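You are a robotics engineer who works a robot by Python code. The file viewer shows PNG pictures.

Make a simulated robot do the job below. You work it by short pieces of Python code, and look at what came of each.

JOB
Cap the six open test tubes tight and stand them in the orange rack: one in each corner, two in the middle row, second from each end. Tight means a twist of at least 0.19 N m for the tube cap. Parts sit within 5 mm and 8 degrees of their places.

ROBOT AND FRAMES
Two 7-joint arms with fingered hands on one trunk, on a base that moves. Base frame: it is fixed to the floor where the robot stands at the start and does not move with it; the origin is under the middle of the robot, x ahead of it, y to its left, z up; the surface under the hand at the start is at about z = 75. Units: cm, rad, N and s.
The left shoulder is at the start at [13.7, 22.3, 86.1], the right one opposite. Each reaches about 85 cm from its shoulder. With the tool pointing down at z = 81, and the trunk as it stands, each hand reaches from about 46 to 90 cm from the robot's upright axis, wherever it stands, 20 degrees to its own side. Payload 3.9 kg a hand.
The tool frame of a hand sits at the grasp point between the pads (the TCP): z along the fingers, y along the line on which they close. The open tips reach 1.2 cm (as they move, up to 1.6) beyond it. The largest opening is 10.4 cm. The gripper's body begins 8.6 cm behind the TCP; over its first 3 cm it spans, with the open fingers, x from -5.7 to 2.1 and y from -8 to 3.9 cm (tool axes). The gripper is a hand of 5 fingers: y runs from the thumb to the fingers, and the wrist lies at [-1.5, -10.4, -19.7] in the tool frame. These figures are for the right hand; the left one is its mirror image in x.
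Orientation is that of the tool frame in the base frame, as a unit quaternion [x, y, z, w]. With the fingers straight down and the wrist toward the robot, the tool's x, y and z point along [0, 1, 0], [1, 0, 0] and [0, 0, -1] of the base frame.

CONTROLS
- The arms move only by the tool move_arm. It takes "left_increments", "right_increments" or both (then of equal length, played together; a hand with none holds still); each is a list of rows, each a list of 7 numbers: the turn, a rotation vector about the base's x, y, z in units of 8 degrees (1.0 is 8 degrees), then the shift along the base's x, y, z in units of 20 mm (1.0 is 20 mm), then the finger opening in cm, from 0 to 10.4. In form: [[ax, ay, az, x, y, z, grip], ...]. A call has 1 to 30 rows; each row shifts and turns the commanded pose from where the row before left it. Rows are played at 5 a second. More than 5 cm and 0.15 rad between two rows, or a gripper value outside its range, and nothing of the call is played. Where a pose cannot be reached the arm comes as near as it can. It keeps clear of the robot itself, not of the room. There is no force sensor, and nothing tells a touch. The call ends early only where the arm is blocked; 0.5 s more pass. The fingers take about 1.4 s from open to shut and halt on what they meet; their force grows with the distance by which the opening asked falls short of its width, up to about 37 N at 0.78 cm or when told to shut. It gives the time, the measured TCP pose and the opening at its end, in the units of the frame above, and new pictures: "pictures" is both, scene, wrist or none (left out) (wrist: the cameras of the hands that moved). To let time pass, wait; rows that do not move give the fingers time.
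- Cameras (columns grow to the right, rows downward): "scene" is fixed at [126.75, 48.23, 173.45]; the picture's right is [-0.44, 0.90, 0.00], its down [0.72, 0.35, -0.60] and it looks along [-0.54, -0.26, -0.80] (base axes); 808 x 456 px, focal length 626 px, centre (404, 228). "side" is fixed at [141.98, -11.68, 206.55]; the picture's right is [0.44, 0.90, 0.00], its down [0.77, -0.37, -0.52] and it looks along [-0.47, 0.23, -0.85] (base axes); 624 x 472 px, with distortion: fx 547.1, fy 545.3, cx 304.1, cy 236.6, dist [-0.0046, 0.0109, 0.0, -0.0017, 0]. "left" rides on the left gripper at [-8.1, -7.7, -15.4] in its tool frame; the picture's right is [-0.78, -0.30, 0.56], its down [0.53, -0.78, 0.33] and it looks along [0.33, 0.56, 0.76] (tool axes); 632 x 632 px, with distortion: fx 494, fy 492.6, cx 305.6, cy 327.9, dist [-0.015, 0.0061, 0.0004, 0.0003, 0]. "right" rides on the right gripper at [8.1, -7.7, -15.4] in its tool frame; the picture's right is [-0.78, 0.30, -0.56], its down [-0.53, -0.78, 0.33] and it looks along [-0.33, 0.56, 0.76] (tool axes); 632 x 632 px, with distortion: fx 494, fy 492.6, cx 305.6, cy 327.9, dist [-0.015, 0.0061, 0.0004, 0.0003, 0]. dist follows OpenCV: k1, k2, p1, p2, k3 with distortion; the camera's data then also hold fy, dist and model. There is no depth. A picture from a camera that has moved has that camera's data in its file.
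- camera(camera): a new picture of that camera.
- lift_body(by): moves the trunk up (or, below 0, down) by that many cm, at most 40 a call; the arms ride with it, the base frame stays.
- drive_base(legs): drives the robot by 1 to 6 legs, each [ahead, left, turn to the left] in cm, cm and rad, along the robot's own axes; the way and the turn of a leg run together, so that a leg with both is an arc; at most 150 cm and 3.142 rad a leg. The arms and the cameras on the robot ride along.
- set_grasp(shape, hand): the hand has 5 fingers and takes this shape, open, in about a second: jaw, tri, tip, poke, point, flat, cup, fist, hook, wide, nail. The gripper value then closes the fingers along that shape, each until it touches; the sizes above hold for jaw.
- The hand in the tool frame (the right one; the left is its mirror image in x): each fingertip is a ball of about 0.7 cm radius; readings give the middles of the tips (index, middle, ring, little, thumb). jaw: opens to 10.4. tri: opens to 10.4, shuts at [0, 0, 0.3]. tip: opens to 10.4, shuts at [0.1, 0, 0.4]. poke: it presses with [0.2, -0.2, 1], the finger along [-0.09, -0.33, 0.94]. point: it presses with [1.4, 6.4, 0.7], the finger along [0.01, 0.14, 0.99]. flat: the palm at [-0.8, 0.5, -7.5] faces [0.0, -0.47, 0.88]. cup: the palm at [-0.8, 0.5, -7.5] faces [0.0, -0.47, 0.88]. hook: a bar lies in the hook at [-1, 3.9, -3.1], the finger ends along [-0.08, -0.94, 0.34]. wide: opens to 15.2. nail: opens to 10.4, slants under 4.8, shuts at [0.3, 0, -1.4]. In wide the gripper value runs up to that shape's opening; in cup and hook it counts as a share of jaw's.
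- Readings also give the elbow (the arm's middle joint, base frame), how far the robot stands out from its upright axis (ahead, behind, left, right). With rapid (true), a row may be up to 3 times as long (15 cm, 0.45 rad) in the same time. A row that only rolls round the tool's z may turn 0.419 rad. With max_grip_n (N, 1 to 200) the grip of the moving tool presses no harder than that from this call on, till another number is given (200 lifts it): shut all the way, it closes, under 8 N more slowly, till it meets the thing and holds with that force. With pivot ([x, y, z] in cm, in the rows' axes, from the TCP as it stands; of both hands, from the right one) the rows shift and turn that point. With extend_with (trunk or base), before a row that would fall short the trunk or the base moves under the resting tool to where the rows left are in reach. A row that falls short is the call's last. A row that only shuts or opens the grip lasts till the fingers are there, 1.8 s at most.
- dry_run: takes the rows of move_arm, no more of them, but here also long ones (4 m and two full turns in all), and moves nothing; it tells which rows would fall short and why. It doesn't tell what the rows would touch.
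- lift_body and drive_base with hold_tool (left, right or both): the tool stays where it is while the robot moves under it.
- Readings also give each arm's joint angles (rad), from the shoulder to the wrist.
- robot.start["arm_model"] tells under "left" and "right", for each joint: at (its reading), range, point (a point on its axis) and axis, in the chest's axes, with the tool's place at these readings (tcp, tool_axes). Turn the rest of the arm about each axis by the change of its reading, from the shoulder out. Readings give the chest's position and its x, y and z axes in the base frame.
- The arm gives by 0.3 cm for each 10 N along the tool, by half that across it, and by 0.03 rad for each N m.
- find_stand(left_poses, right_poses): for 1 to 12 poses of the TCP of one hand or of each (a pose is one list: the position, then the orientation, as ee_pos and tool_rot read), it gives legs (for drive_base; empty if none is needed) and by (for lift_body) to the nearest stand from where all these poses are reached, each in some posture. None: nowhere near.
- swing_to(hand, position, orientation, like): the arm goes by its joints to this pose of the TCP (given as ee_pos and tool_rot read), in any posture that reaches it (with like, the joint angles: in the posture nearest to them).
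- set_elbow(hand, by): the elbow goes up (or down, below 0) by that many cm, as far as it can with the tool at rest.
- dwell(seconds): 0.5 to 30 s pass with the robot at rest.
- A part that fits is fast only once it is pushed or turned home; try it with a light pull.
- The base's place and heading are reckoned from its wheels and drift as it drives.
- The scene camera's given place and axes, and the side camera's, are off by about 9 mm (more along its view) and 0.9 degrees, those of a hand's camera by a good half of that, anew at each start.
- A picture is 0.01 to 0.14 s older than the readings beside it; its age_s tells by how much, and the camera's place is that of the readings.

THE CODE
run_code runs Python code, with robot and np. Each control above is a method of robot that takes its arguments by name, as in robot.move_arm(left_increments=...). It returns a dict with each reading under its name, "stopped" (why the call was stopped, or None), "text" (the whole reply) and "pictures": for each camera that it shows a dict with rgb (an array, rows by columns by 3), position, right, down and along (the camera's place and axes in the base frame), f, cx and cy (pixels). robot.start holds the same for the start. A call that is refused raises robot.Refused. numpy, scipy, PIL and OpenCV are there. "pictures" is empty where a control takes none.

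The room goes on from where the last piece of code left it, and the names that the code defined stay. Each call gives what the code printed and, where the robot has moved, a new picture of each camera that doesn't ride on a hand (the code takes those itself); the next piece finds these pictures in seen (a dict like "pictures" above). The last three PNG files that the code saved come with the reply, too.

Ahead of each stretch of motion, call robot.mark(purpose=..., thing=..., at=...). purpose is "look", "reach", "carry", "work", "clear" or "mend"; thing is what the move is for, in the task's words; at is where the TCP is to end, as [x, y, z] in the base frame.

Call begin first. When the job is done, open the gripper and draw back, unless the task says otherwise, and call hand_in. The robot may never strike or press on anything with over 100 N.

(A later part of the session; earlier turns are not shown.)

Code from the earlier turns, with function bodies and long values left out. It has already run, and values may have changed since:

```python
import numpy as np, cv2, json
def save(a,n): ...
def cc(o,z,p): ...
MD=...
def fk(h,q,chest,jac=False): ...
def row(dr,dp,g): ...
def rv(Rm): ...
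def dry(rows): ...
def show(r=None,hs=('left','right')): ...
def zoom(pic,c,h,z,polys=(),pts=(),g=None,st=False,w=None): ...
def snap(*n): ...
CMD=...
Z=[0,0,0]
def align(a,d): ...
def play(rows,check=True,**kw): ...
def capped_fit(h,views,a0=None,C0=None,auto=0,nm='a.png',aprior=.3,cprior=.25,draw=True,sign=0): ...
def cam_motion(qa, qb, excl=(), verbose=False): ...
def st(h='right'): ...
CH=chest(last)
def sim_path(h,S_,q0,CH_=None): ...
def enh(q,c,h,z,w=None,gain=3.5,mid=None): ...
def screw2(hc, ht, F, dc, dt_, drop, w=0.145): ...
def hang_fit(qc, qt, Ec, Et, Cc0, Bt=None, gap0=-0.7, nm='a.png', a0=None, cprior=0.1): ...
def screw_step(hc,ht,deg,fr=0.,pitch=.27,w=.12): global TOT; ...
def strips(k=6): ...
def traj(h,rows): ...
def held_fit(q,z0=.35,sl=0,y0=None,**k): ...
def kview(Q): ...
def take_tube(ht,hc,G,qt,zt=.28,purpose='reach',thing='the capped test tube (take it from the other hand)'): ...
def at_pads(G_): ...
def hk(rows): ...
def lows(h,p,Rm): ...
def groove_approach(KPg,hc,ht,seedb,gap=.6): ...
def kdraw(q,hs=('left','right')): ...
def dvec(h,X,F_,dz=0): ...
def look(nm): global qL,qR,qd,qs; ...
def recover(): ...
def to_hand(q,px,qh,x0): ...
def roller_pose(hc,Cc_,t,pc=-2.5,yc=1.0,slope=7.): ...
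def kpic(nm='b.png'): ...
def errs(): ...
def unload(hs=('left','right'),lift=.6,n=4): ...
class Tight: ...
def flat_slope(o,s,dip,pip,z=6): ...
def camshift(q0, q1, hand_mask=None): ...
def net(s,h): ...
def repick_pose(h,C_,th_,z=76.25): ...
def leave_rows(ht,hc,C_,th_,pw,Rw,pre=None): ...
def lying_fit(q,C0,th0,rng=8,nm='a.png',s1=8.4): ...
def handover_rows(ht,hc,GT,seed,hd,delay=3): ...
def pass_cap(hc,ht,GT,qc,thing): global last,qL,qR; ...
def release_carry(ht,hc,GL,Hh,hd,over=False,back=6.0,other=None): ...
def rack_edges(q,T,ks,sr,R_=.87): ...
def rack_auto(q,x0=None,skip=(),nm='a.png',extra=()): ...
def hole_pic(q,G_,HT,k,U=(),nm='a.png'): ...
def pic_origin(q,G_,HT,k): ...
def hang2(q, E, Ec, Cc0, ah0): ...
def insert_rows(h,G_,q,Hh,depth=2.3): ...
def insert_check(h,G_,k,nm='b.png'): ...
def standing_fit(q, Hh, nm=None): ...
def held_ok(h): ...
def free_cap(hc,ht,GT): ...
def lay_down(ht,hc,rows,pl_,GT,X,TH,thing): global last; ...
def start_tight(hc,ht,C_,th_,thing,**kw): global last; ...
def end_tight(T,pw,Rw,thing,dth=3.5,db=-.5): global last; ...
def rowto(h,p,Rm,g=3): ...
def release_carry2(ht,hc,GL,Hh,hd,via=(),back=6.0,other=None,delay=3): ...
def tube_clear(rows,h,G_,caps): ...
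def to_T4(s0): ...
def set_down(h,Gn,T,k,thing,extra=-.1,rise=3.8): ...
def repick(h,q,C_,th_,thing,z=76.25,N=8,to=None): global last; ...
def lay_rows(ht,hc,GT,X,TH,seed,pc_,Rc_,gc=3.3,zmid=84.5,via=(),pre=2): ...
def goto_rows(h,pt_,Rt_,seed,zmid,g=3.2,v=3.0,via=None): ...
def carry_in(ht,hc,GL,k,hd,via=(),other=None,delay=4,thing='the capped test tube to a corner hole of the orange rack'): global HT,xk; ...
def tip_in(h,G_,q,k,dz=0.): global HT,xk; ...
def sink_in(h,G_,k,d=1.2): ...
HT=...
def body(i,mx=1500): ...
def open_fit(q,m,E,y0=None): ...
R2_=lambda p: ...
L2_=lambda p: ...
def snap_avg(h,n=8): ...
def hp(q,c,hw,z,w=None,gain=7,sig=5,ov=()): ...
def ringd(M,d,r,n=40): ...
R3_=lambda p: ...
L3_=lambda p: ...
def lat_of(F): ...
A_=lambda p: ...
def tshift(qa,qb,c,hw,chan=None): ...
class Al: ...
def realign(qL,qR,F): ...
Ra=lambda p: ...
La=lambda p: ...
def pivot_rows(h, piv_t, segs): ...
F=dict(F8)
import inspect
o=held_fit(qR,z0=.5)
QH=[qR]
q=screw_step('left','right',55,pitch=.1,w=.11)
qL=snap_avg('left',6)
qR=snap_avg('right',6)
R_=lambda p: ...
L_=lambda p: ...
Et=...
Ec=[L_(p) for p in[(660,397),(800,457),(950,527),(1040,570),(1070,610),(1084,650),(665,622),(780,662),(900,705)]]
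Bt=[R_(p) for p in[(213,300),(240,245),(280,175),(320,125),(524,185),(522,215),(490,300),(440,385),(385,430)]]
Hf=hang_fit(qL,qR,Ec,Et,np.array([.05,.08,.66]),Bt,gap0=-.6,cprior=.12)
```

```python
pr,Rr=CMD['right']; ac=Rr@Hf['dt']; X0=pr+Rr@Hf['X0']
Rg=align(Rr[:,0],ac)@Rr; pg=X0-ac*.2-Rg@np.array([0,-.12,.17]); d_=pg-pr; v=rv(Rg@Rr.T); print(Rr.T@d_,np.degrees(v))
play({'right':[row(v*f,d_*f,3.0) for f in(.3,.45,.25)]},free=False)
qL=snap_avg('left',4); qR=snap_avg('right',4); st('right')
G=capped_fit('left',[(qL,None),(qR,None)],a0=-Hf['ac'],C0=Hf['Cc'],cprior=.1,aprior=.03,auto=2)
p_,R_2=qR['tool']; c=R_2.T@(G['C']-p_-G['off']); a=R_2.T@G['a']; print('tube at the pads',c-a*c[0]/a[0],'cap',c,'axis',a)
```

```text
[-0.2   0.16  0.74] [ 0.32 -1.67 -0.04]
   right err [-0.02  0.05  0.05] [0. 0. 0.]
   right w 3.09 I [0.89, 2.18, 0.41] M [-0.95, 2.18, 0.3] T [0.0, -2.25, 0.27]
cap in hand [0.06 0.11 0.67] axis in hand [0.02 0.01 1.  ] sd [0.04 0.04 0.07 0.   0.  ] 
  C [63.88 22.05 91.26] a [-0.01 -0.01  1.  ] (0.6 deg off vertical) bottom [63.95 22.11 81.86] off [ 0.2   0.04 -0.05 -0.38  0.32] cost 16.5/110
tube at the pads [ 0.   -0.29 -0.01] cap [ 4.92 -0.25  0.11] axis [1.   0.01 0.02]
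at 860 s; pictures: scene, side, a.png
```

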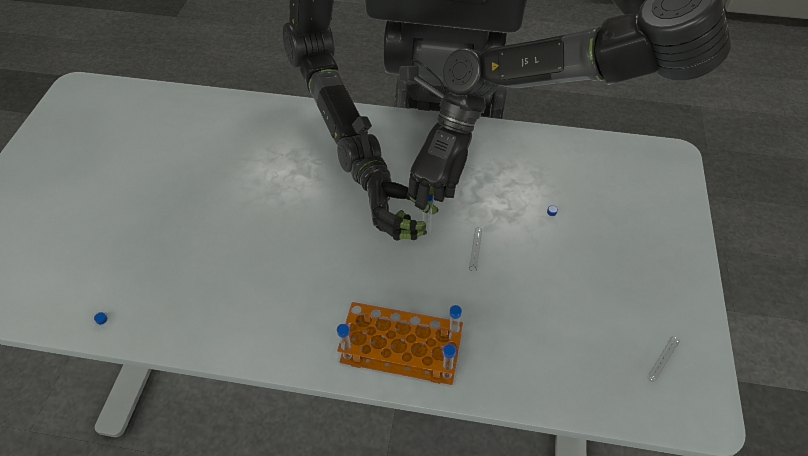

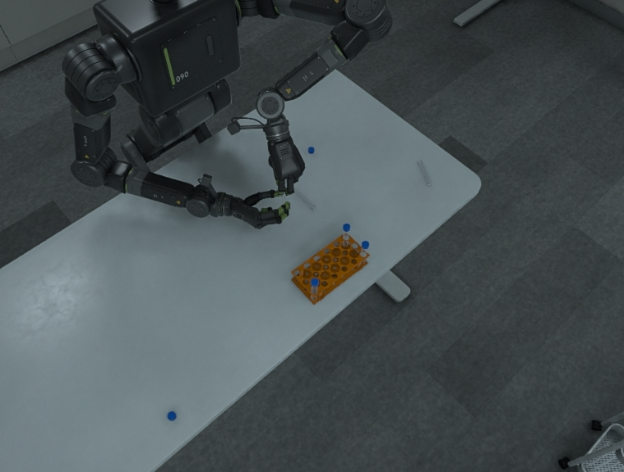

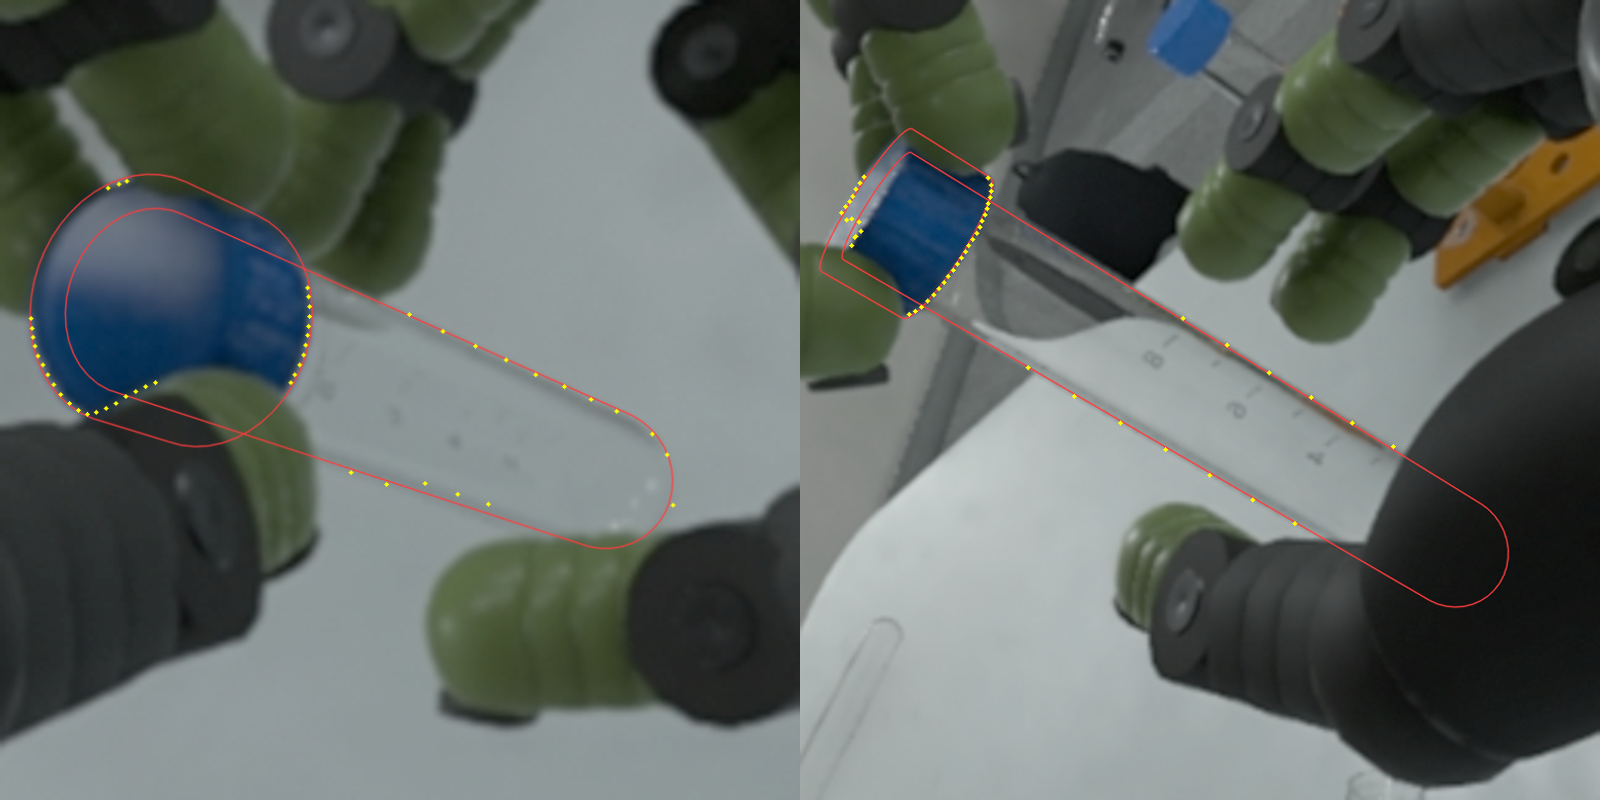

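```python
play({'right':[row(Z,Z,0)]},free=False,max_grip_n=7); last=robot.dwell(seconds=.6); st('left'); st('right')
qL,qR=snap('left','right'); o=held_fit(qR,z0=.15); print(o['z'],o['sl'],o['y0'])
G=capped_fit('left',[(qL,None),(qR,None)],a0=G['ah'],C0=G['Cc'],cprior=.1,aprior=.03,auto=2)
save(o['im'],'b.png')
```

```text
right err [-0.03 -0.07 -0.09] [0. 0. 0.]
   left w 1.13 I [-0.87, 1.04, 0.33] M [0.87, 0.99, 0.39] T [0.04, -1.54, 0.29]
   right w 1.08 I [0.88, 1.02, 0.45] M [-0.8, 0.99, 0.31] T [0.0, -1.49, 0.33]
-0.1626491401275397 0.04444961659564838 -0.24250000000000005
cap in hand [0.05 0.11 0.66] axis in hand [0.02 0.01 1.  ] sd [0.04 0.04 0.07 0.01 0.01] 
  C [63.9  22.03 91.27] a [-0.01  0.    1.  ] (0.8 deg off vertical) bottom [64.02 22.01 81.87] off [ 0.16 -0.01  0.01 -0.36  0.41] cost 10.1/99
at 862 s; pictures: scene, side, a.png, b.png
```

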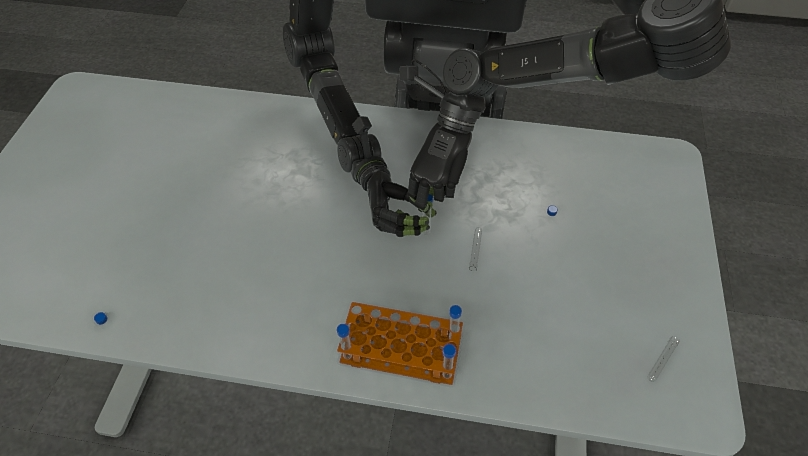

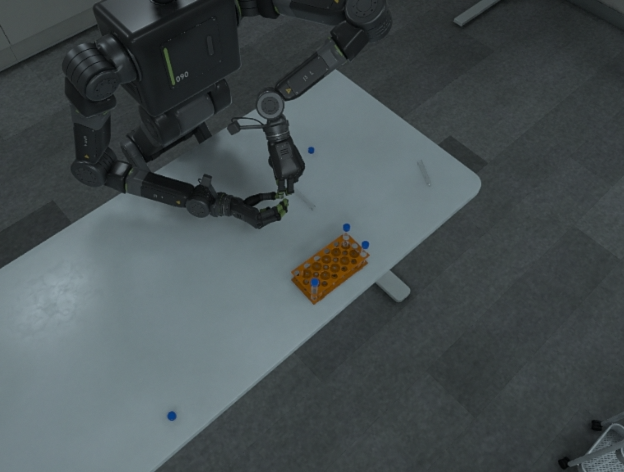

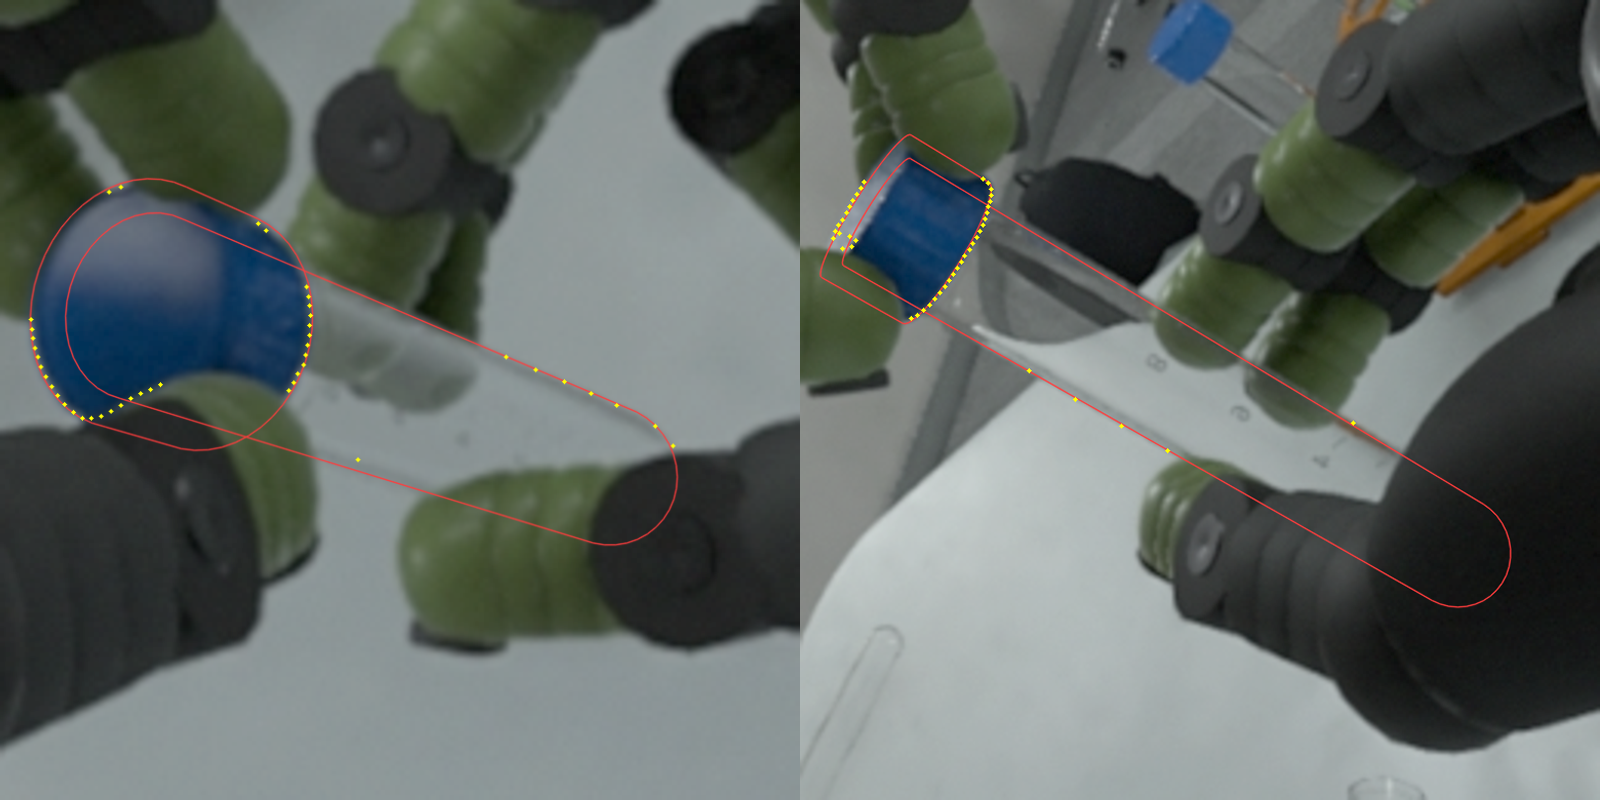

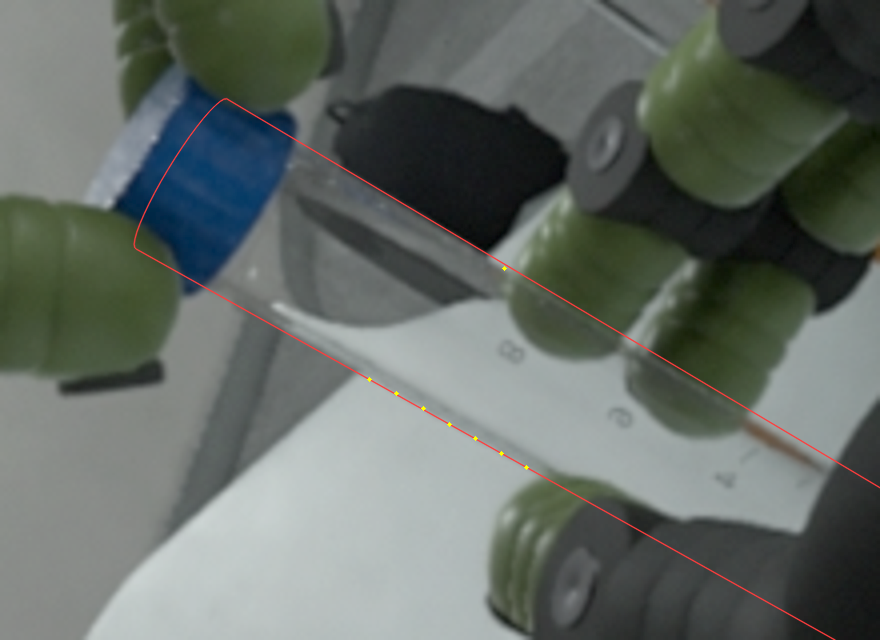

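```python
F=dict(F); F['d']=np.array([-.01,0,1.]); F['Cc']=np.array([.05,.1,.66]); F['Mt']=o['Mt']; F['dt']=o['dt']
robot.mark(purpose='work',thing='screw the fourth cap on',at=[float(v) for v in CMD['left'][0]])
QH=[qR]; HO=[o]
q=screw_step('left','right',40,w=.11); print(cam_motion(QH[0],q).round(2)); st('left'); st('right')
save(strips(),'b.png'); save(HO[-1]['im'],'a.png')
```

```text
left err [ 0.03  0.03 -0.01] [-0.  0.  0.]
95 z -0.17 slope 0.05 tips [[1.02, 0.32], [1.04, 0.32], [-1.59, 0.29]] q [0.789, -0.483, 1.134]
[ 0.21 -0.45 -0.57 -0.15 -0.01  0.4 ]
   left w 1.15 I [-0.88, 1.07, 0.31] M [0.87, 0.99, 0.39] T [-0.1, -1.41, 0.29]
   right w 1.1 I [0.79, 1.02, 0.32] M [-0.88, 1.04, 0.32] T [0.0, -1.59, 0.29]
at 864 s; pictures: scene, side, b.png, a.png
```

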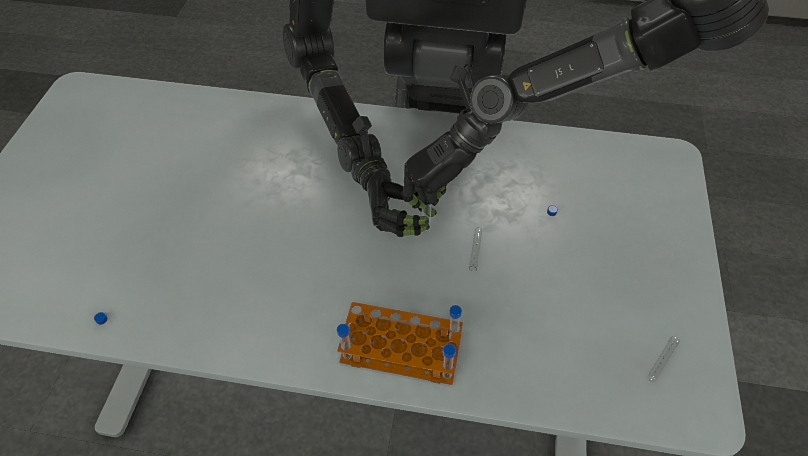

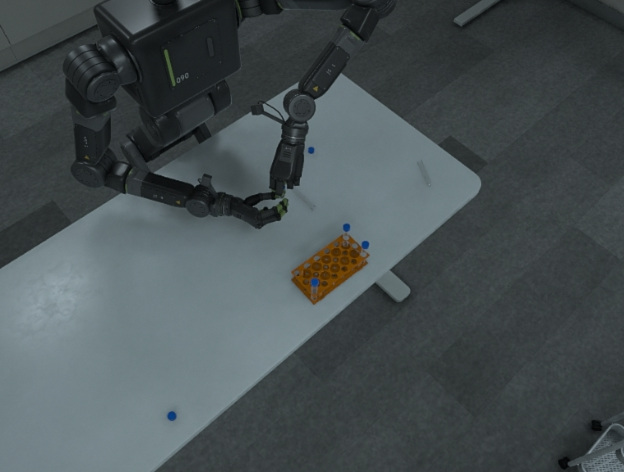

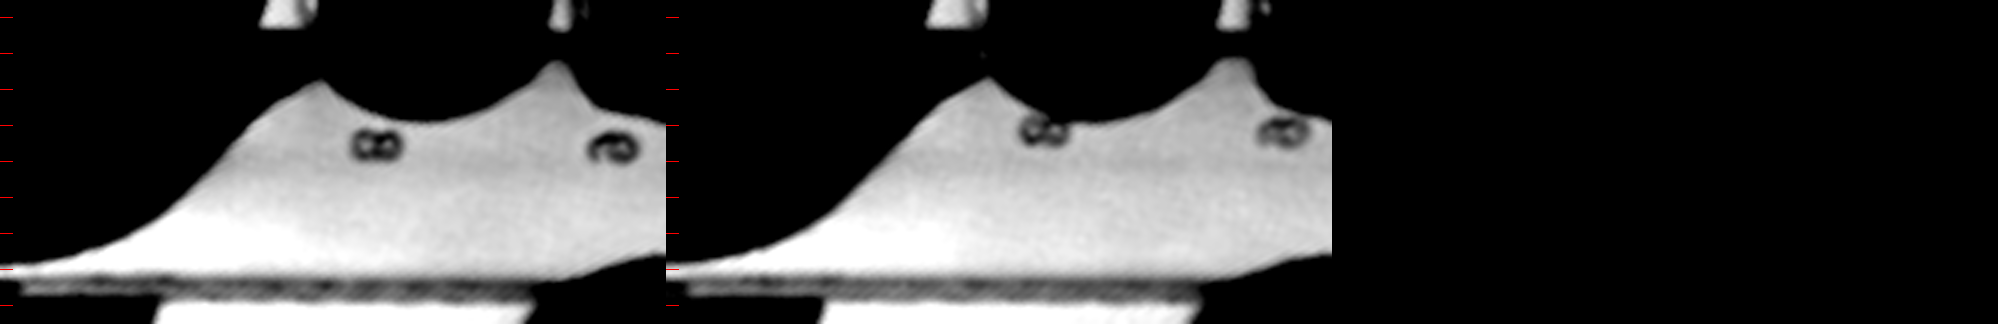

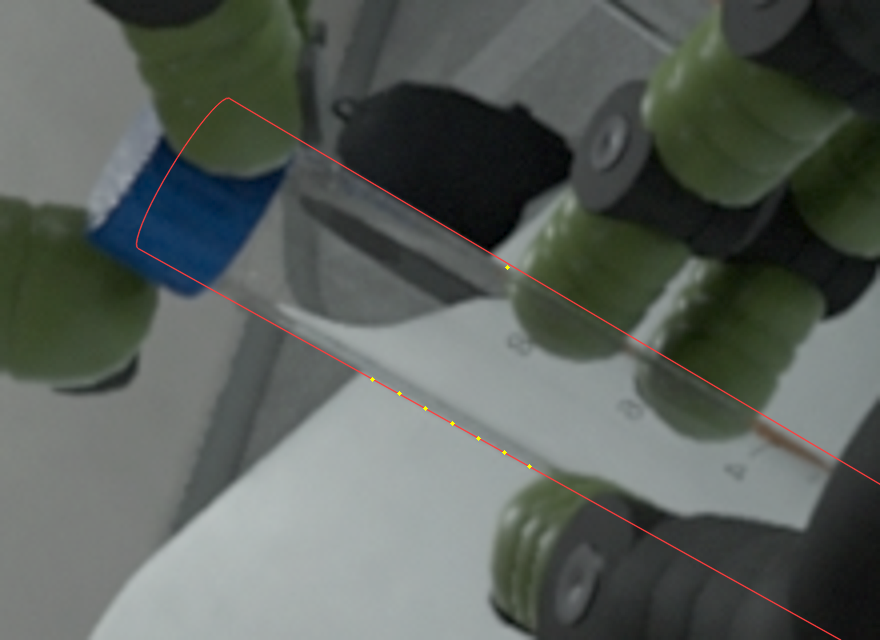

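```python
for dc,dt_ in[(250,0),(265,0),(280,0),(250,40),(260,55),(260,70)]:
    print(dc,dt_,dry(screw2('left','right',F,dc,dt_,.2,w=.12))[:260].replace('\n',' | '))
print(last["left joints allow a turn about the tool's z of"])
```

```text
250 0 left hand would fall short: row 16, 17, 18, 19 (row 16: joint 7 at its end (1 is at the shoulder); short by 0.0 cm and 0.105 rad; another posture of the arm reaches the last pose; with extend_with the robot looks for a place from which the rows are in reach)
265 0 left hand would fall short: row 16, 17, 18, 19, 20 (row 16: joint 7 at its end (1 is at the shoulder); short by 0.0 cm and 0.122 rad; another posture of the arm reaches the last pose; with extend_with the robot looks for a place from which the rows are in reac
280 0 left hand would fall short: row 16, 17, 18, 19, 20, 21 (row 16: joint 7 at its end (1 is at the shoulder); short by 0.1 cm and 0.122 rad; another posture of the arm reaches the last pose; with extend_with the robot looks for a place from which the rows are in 
250 40 left hand would fall short: row 16, 17, 18, 19 (row 16: joint 7 at its end (1 is at the shoulder); short by 0.0 cm and 0.105 rad; another posture of the arm reaches the last pose; with extend_with the robot looks for a place from which the rows are in reach)
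260 55 left hand would fall short: row 16, 17, 18, 19, 20 (row 16: joint 6, 7 at its end (1 is at the shoulder); short by 0.1 cm and 0.14 rad; another posture of the arm reaches the last pose; with extend_with the robot looks for a place from which the rows are in re
260 70 left hand would fall short: row 16, 17, 18, 19, 20 (row 16: joint 6, 7 at its end (1 is at the shoulder); short by 0.1 cm and 0.14 rad; another posture of the arm reaches the last pose; with extend_with the robot looks for a place from which the rows are in re
[0.175, -2.269]
at 864 s; pictures: scene, side
```

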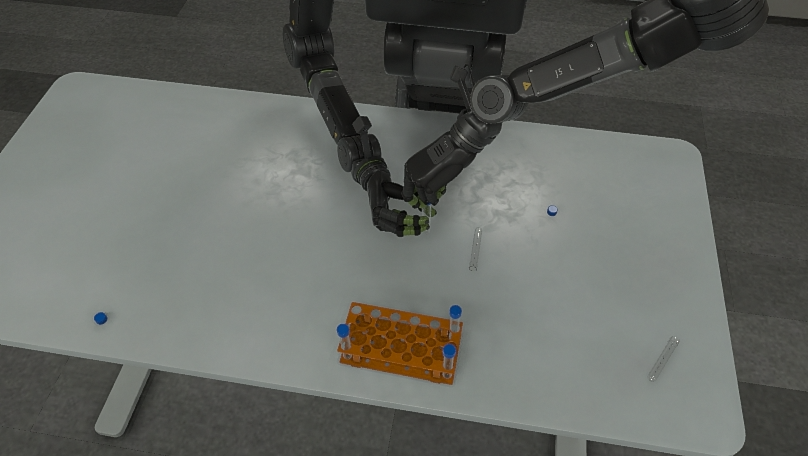

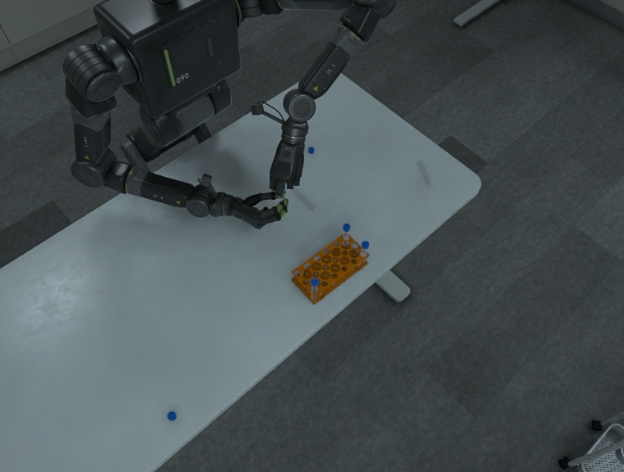

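```python
print(last['left_joint angles'],last['left_elbow']); print(MD['left']['rg'].T)
rows=screw2('left','right',F,260,0,.2,w=.15); T=traj('left',rows); Q=sim_path('left',T,last['left_joint angles'])
for i,q_ in enumerate(Q):
    if i%2==0: print(i,round(260*(i+.5)/(len(Q)-1)),q_.round(2))
for dc in(40,80,120,160,190,200,210,225): print(dc,dry(screw2('left','right',F,dc,0,.1,w=.12))[:200].replace('\n',' | '))
```

```text
[1.918, 0.489, -2.297, 2.15, 0.789, -0.483, 1.134] [48.92, 53.28, 129.7]
[[-1.15 -0.4  -2.57  0.03 -2.86 -2.01 -3.  ]
 [ 2.97  2.57  2.57  2.51  2.86  2.01  3.  ]]
0 4 [ 1.93  0.49 -2.3   2.15  0.8  -0.47  1.12  1.  ]
2 20 [ 2.05  0.38 -2.47  2.08  0.92 -0.17  0.92  1.  ]
4 37 [ 1.86  0.53 -2.23  1.97  1.91 -0.39 -0.42  1.  ]
6 53 [ 1.71  0.55 -2.02  1.84  2.1  -0.68 -0.89  1.  ]
8 69 [ 1.63  0.5  -1.93  1.72  2.19 -0.92 -1.21  1.  ]
10 85 [ 1.6   0.42 -1.88  1.6   2.24 -1.13 -1.48  1.  ]
12 102 [ 1.59  0.33 -1.86  1.5   2.24 -1.32 -1.71  1.  ]
14 118 [ 1.58  0.24 -1.86  1.43  2.22 -1.48 -1.93  1.  ]
16 134 [ 1.59  0.16 -1.87  1.38  2.16 -1.61 -2.14  1.  ]
18 150 [ 1.6   0.09 -1.89  1.38  2.09 -1.71 -2.34  1.  ]
20 167 [ 1.62  0.04 -1.91  1.41  2.   -1.77 -2.54  1.  ]
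22 183 [ 1.64  0.   -1.93  1.47  1.89 -1.81 -2.73  1.  ]
24 199 [ 1.67 -0.01 -1.96  1.56  1.78 -1.81 -2.92  1.  ]
26 215 [ 1.63  0.01 -1.91  1.72  1.57 -1.86 -2.97  0.  ]
28 232 [ 2.01 -0.11 -2.28  1.88  1.68 -1.44 -2.97  0.  ]
30 248 [ 2.24 -0.37 -2.46  2.11  1.47 -0.99 -2.97  0.  ]
32 264 [ 2.29 -0.37 -2.53  2.19  1.22 -0.88 -2.97  0.  ]
40 every row is in reach
80 every row is in reach
120 every row is in reach
160 every row is in reach
190 every row is in reach
200 every row is in reach
210 every row is in reach
225 left hand would fall short: row 16, 17 (row 16: joint 7 at its end (1 is at the shoulder); short by 0.1 cm and 0.122 rad; another posture of the arm reaches the last pose; with extend_with the robot l
at 864 s; pictures: scene, side
```

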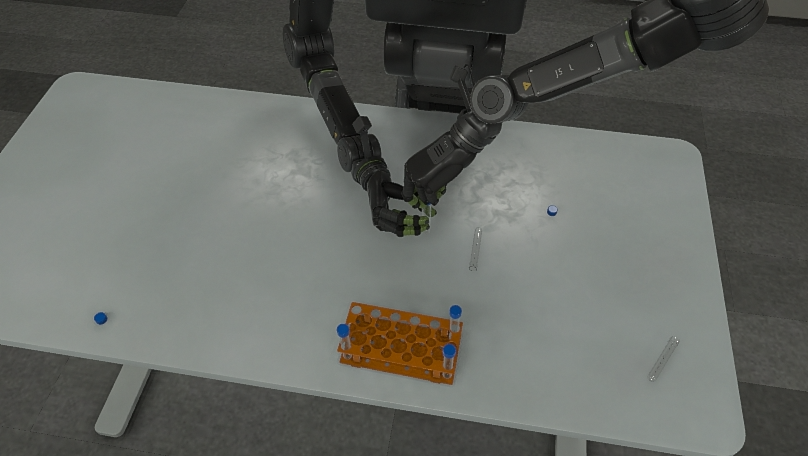

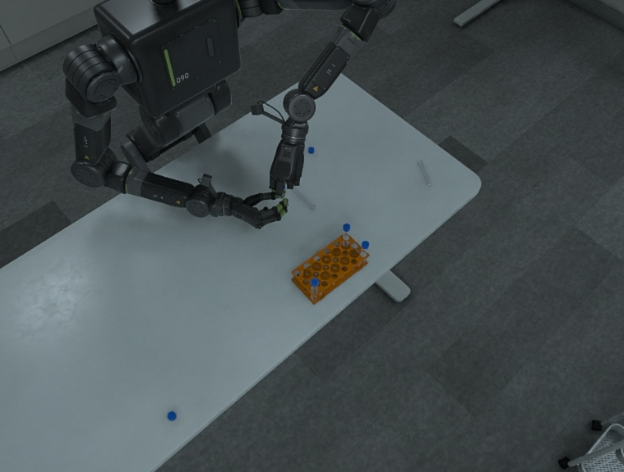

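```python
for dc,dt_ in[(200,60),(200,80),(200,95),(200,110)]:
    rows=screw2('left','right',F,dc,dt_,.2,w=.12); print(dc,dt_,dry(rows)[:200].replace('\n',' | '))
    T=traj('right',rows); Q=sim_path('right',T,last['right_joint angles']); p,Rm=T[-1]; print('   ',Q[-1].round(2),'wrist',(p+Rm@[-1.5,-10.4,-19.7]).round(1),'knuckle low',(p+Rm@[-5.8,4,-8]).round(1),(p+Rm@[-5.8,5,-3]).round(1), 'elbow',np.round(fk('right',Q[-1][:7],CH)[2][3],1))
print(HT((0,0)),HT((0,2)),HT((5,0)))
```

```text
200 60 every row is in reach
    [ 0.78  0.5  -1.43  1.17 -0.2   0.99  2.53  1.  ] wrist [75.   3.  84.3] knuckle low [72.7 21.5 80.4] [69.  25.  80.5] elbow [ 60.4 -18.9  99.5]
200 80 every row is in reach
    [ 0.92  0.24 -1.54  0.74 -0.28  1.46  2.58  1.  ] wrist [80.8  8.  84.3] knuckle low [72.3 24.6 80.4] [67.6 26.6 80.5] elbow [ 62.8 -10.1 100.9]
200 95 right hand would fall short: row 16 (row 16: the arm is stretched; short by 0.2 cm and 0.07 rad; the last pose is in reach with the trunk moved by -10.0 cm; with extend_with the robot looks for a plac
    [ 0.98 -0.1  -1.62  0.13 -0.35  1.91  2.51  0.  ] wrist [83.8 12.8 84.4] knuckle low [71.4 26.7 80.4] [66.3 27.4 80.5] elbow [ 60.9   1.1 102.2]
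200 110 right hand would fall short: row 14, 15, 16 (row 14: the arm is stretched; short by 0.2 cm and 0.175 rad; the last pose is in reach with the trunk moved by -15.0 cm; with extend_with the robot looks f
    [ 1.02 -0.19 -1.75  0.06 -0.35  1.98  2.48  0.  ] wrist [85.5 18.3 84.4] knuckle low [69.9 28.5 80.4] [64.8 27.9 80.5] elbow [ 60.3   3.8 103.4]
[82.61 17.31 79.79] [89.24 18.86 79.79] [78.71 33.99 79.79]
at 864 s; pictures: scene, side
```

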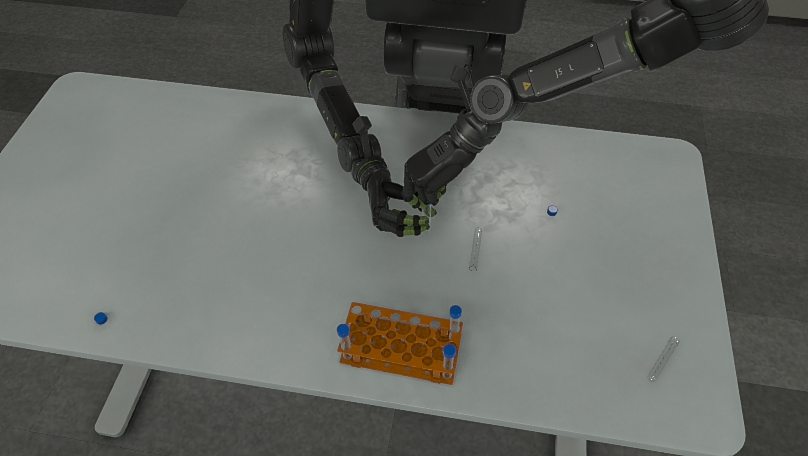

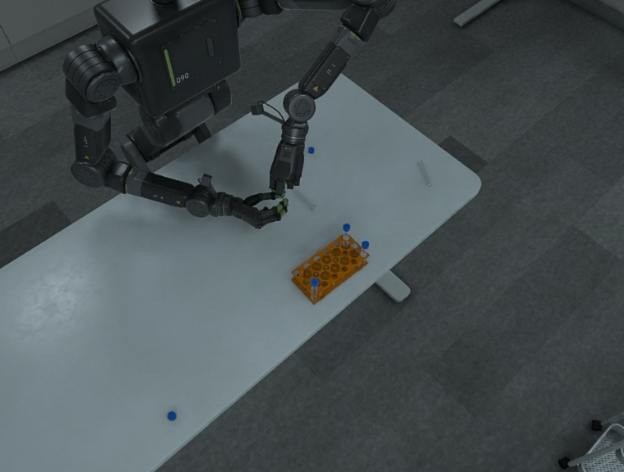

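```python
q=screw_step('left','right',95,w=.11); print(cam_motion(QH[0],q).round(2)); st('left'); st('right'); print(last['left_joint angles'])
save(strips(),'b.png'); save(HO[-1]['im'],'a.png')
```

```text
left err [-0.02  0.11  0.04] [-0. -0. -0.]
190 z -1.25 slope 0.20 tips [[0.83, 0.45], [0.61, 0.34], [-1.14, 0.19]] q [1.943, -1.534, -1.552]
[ 0.03  1.18 -0.21  0.33  0.13 -0.25]
   left w 1.16 I [-0.83, 1.04, 0.35] M [0.86, 1.13, 0.22] T [0.1, -1.49, 0.31]
   right w 0.55 I [0.9, 0.83, 0.45] M [-0.95, 0.61, 0.34] T [0.01, -1.14, 0.19]
[1.312, 0.363, -1.482, 1.518, 1.943, -1.534, -1.552]
at 870 s; pictures: scene, side, b.png, a.png
```

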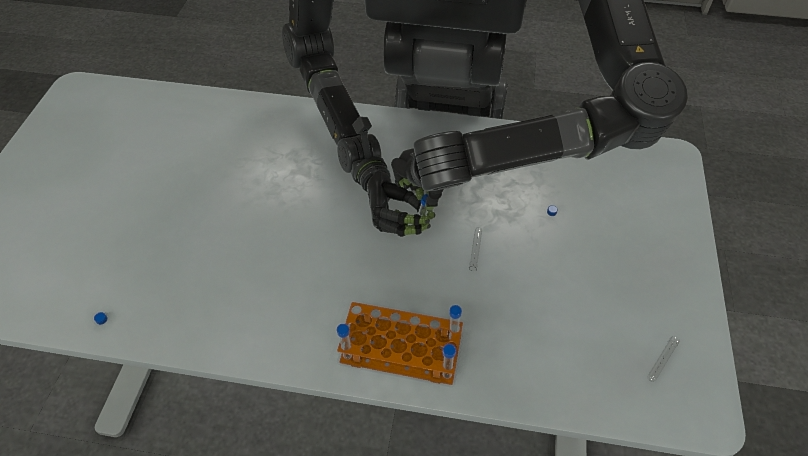

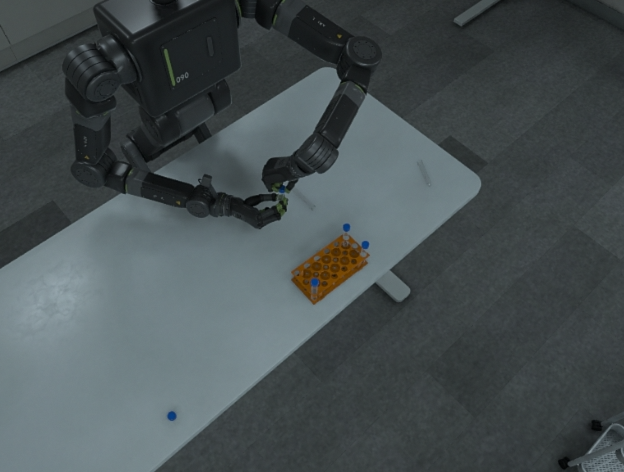

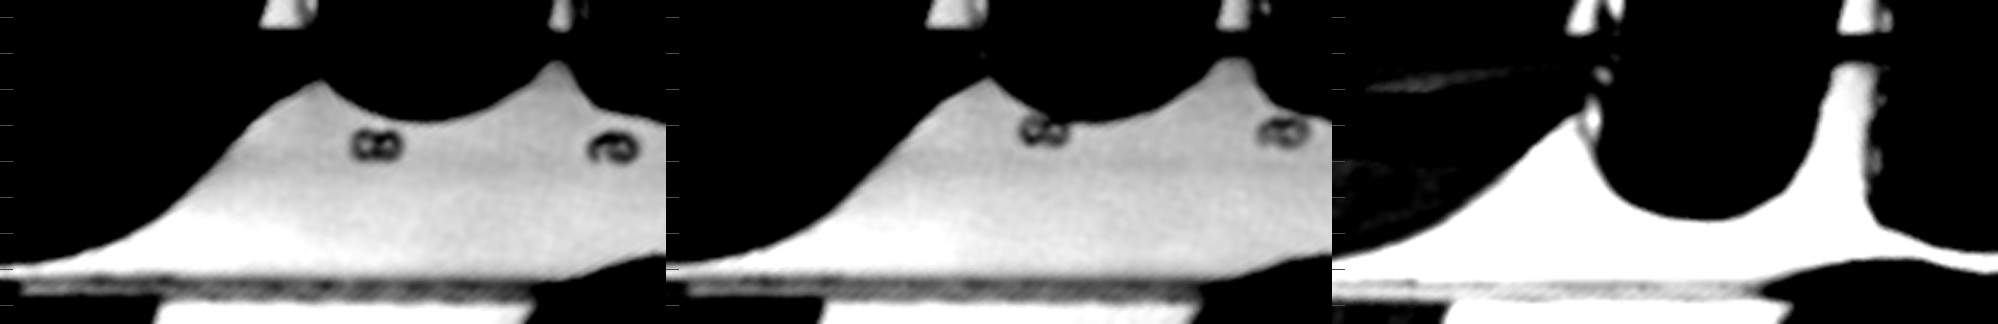

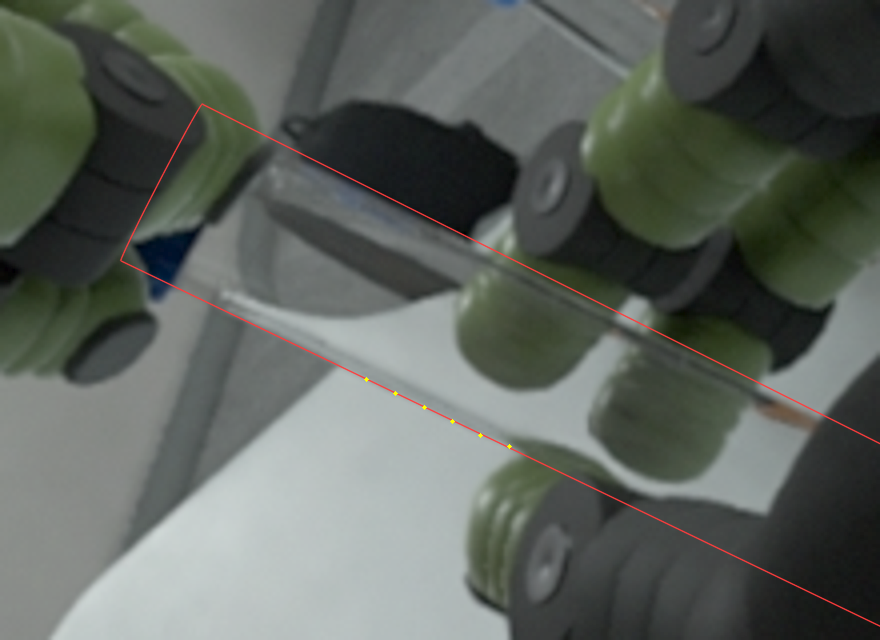

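```python
qL=snap_avg('left',6); qR=snap_avg('right',6); show()
save(zoom(qR,(280,410),90,6,g=.7,w=140),'a.png')
save(enh(qL,(360,430),90,6,w=130,gain=1.6),'b.png')
print(CMD['left'][0],qL['tool'][0],np.degrees(rv(qL['tool'][1]@CMD['left'][1].T)))
```

```text
t 869.5 stopped None chest [27.15, 9.84, 121.37]
left [63.87 22.14 91.87] x [ 0.66 -0.75 -0.01] z [ 0.01  0.02 -1.  ] hd -138.4 w 1.16 
   q [1.312, 0.363, -1.482, 1.518, 1.943, -1.534, -1.552] elb [51.5, 49.5, 113.13] 
   tips [[-0.83, 1.04, 0.35], [0.86, 1.13, 0.22], [2.53, -0.39, -6.54], [3.62, -0.58, -7.03], [0.1, -1.49, 0.31]]
right [64.03 21.99 86.18] x [-0.01 -0.03  1.  ] z [0.03 1.   0.03] hd -2.0 w 0.55 
   q [-0.215, 0.269, -0.559, 1.778, -0.096, 0.168, 1.773] elb [33.48, -19.49, 90.0] 
   tips [[0.9, 0.83, 0.45], [-0.95, 0.61, 0.34], [-2.5, -0.62, -6.15], [-3.71, -0.74, -6.71], [0.01, -1.14, 0.19]]
[63.89 22.03 91.83] [63.81 22.1  91.95] [-0.04 -0.26 -0.18]
at 870 s; pictures: a.png, b.png
```

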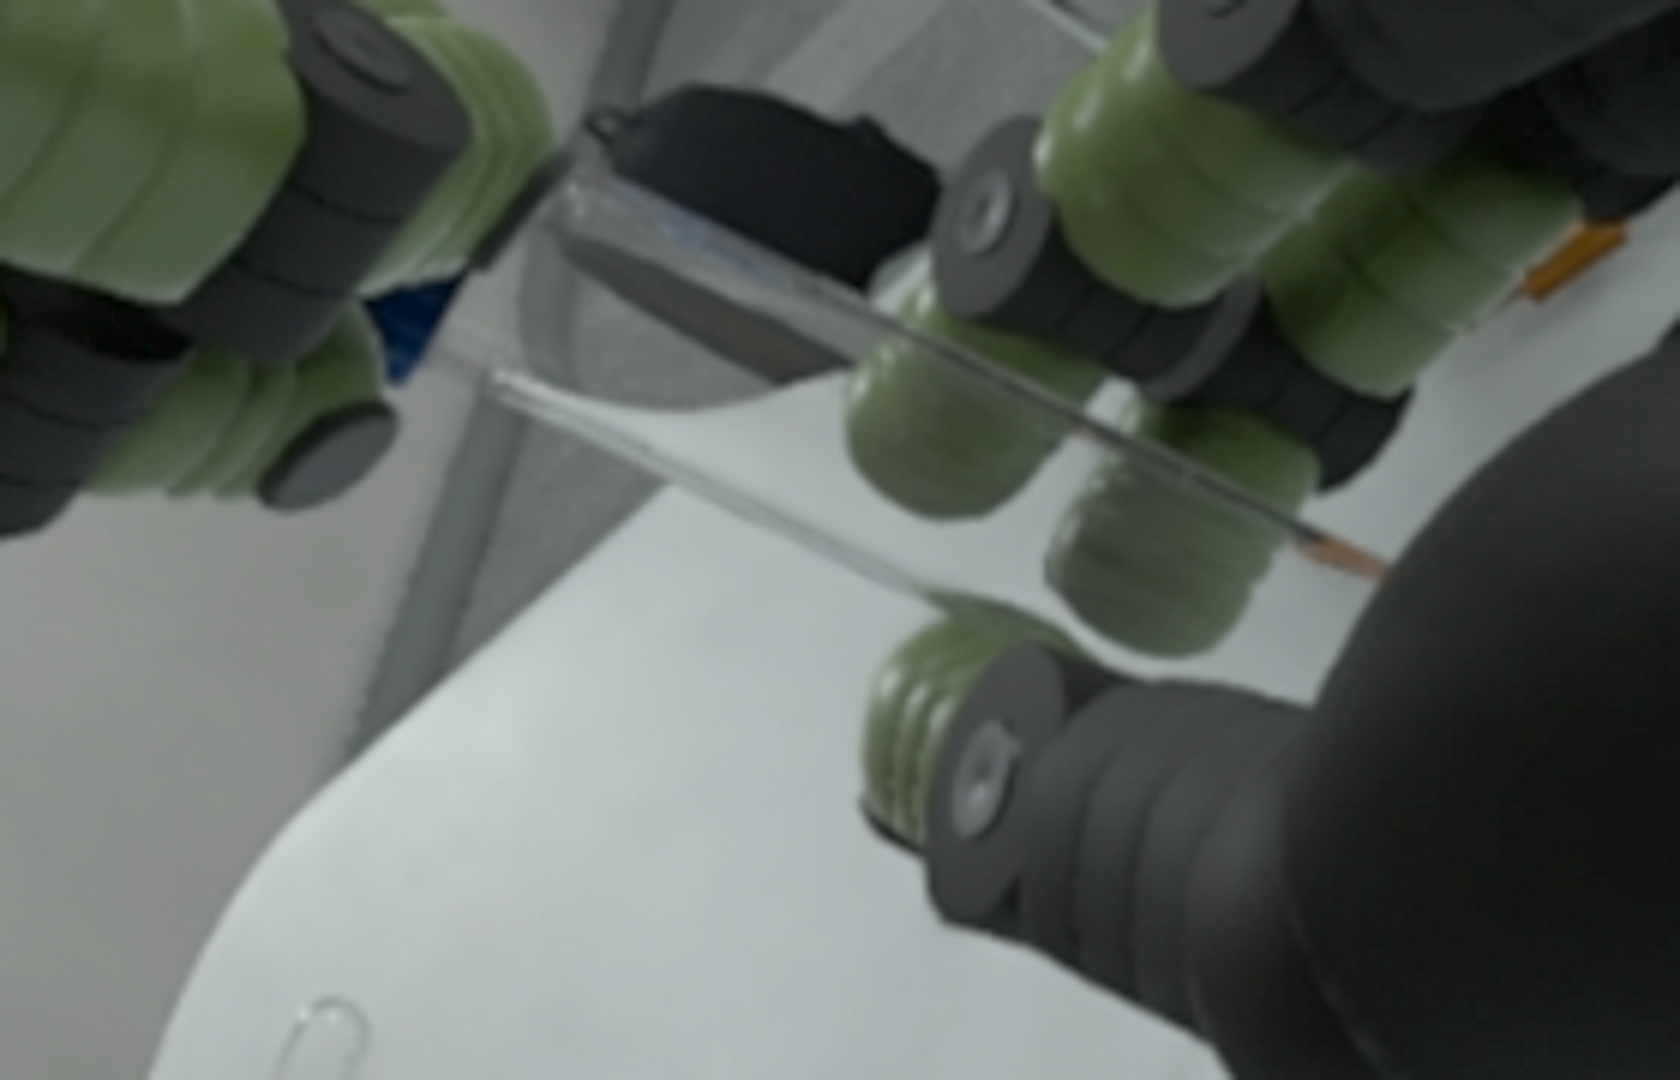

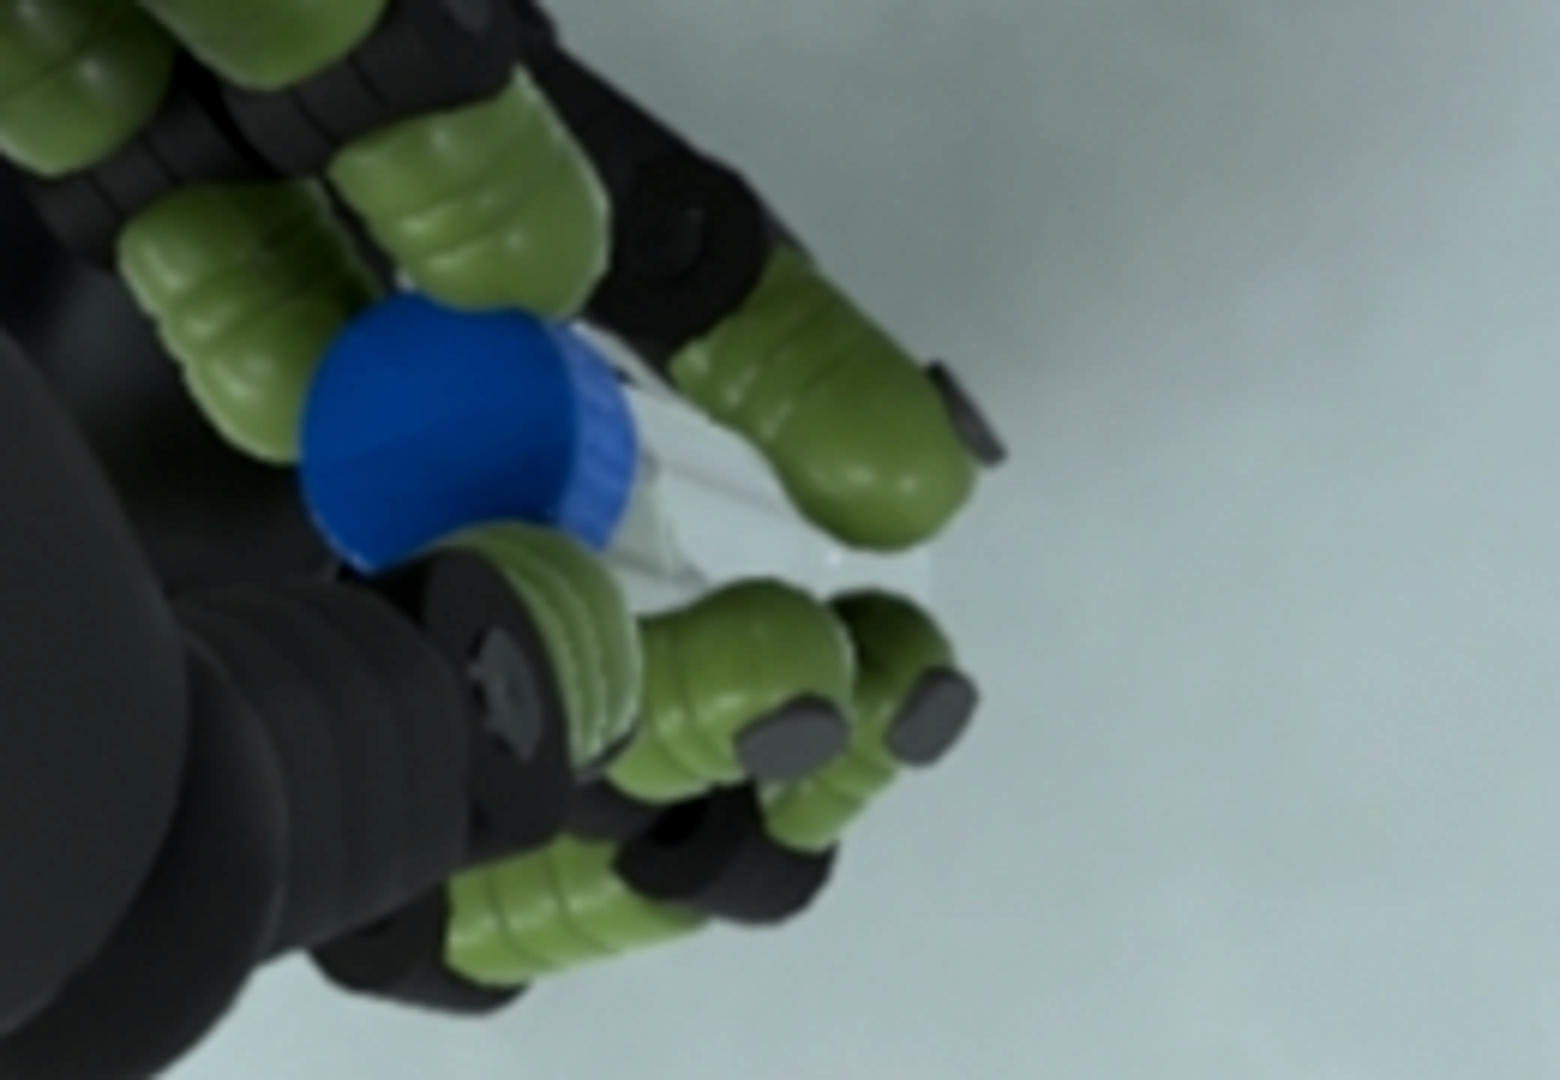

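```python
robot.mark(purpose='mend',thing='fourth tube rolled too deep in the pinch: grip it anew',at=[float(v) for v in CMD['right'][0]-CMD['right'][1][:,2]*.4])
play({'right':[row(Z,Z,3.0)]},free=False)
qL=snap_avg('left',6); qR=snap_avg('right',6); st('left'); st('right')
save(np.hstack([zoom(qR,(290,420),90,5,g=.7,w=120),zoom(qL,(350,430),90,5,g=.7,w=80)]),'b.png')
G=capped_fit('left',[(qL,None),(qR,None)],a0=G['ah'],C0=G['Cc'],cprior=.15,aprior=.1,auto=2)
def in_holder(G,q):
    p_,R_2=q['tool']; c=R_2.T@(G['C']-p_-G['off'][:3]); a=R_2.T@G['a']; m=c-a*c[0]/a[0]; print('tube at the pads',m,'cap',c,'axis',a); return m,c,a
in_holder(G,qR)
```

```text
right err [-0.02 -0.07 -0.1 ] [0. 0. 0.]
   left w 1.15 I [-0.78, 1.25, 0.36] M [0.95, 1.21, 0.32] T [0.1, -1.36, 0.18]
   right w 3.01 I [0.9, 2.2, 0.4] M [-0.85, 2.23, 0.36] T [-0.01, -2.29, 0.25]
cap in hand [0.06 0.15 0.67] axis in hand [0.06 0.02 1.  ] sd [0.04 0.04 0.07 0.   0.  ] 
  C [63.74 22.02 91.23] a [-0.04  0.04  1.  ] (3.1 deg off vertical) bottom [64.08 21.63 81.85] off [-0.12  0.01  0.03  0.15  0.02] cost 9.1/88
tube at the pads [ 0.   -0.03 -0.19] cap [ 4.94 -0.14  0.17] axis [ 1.   -0.02  0.07]
at 871 s; pictures: scene, side, b.png, a.png
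```

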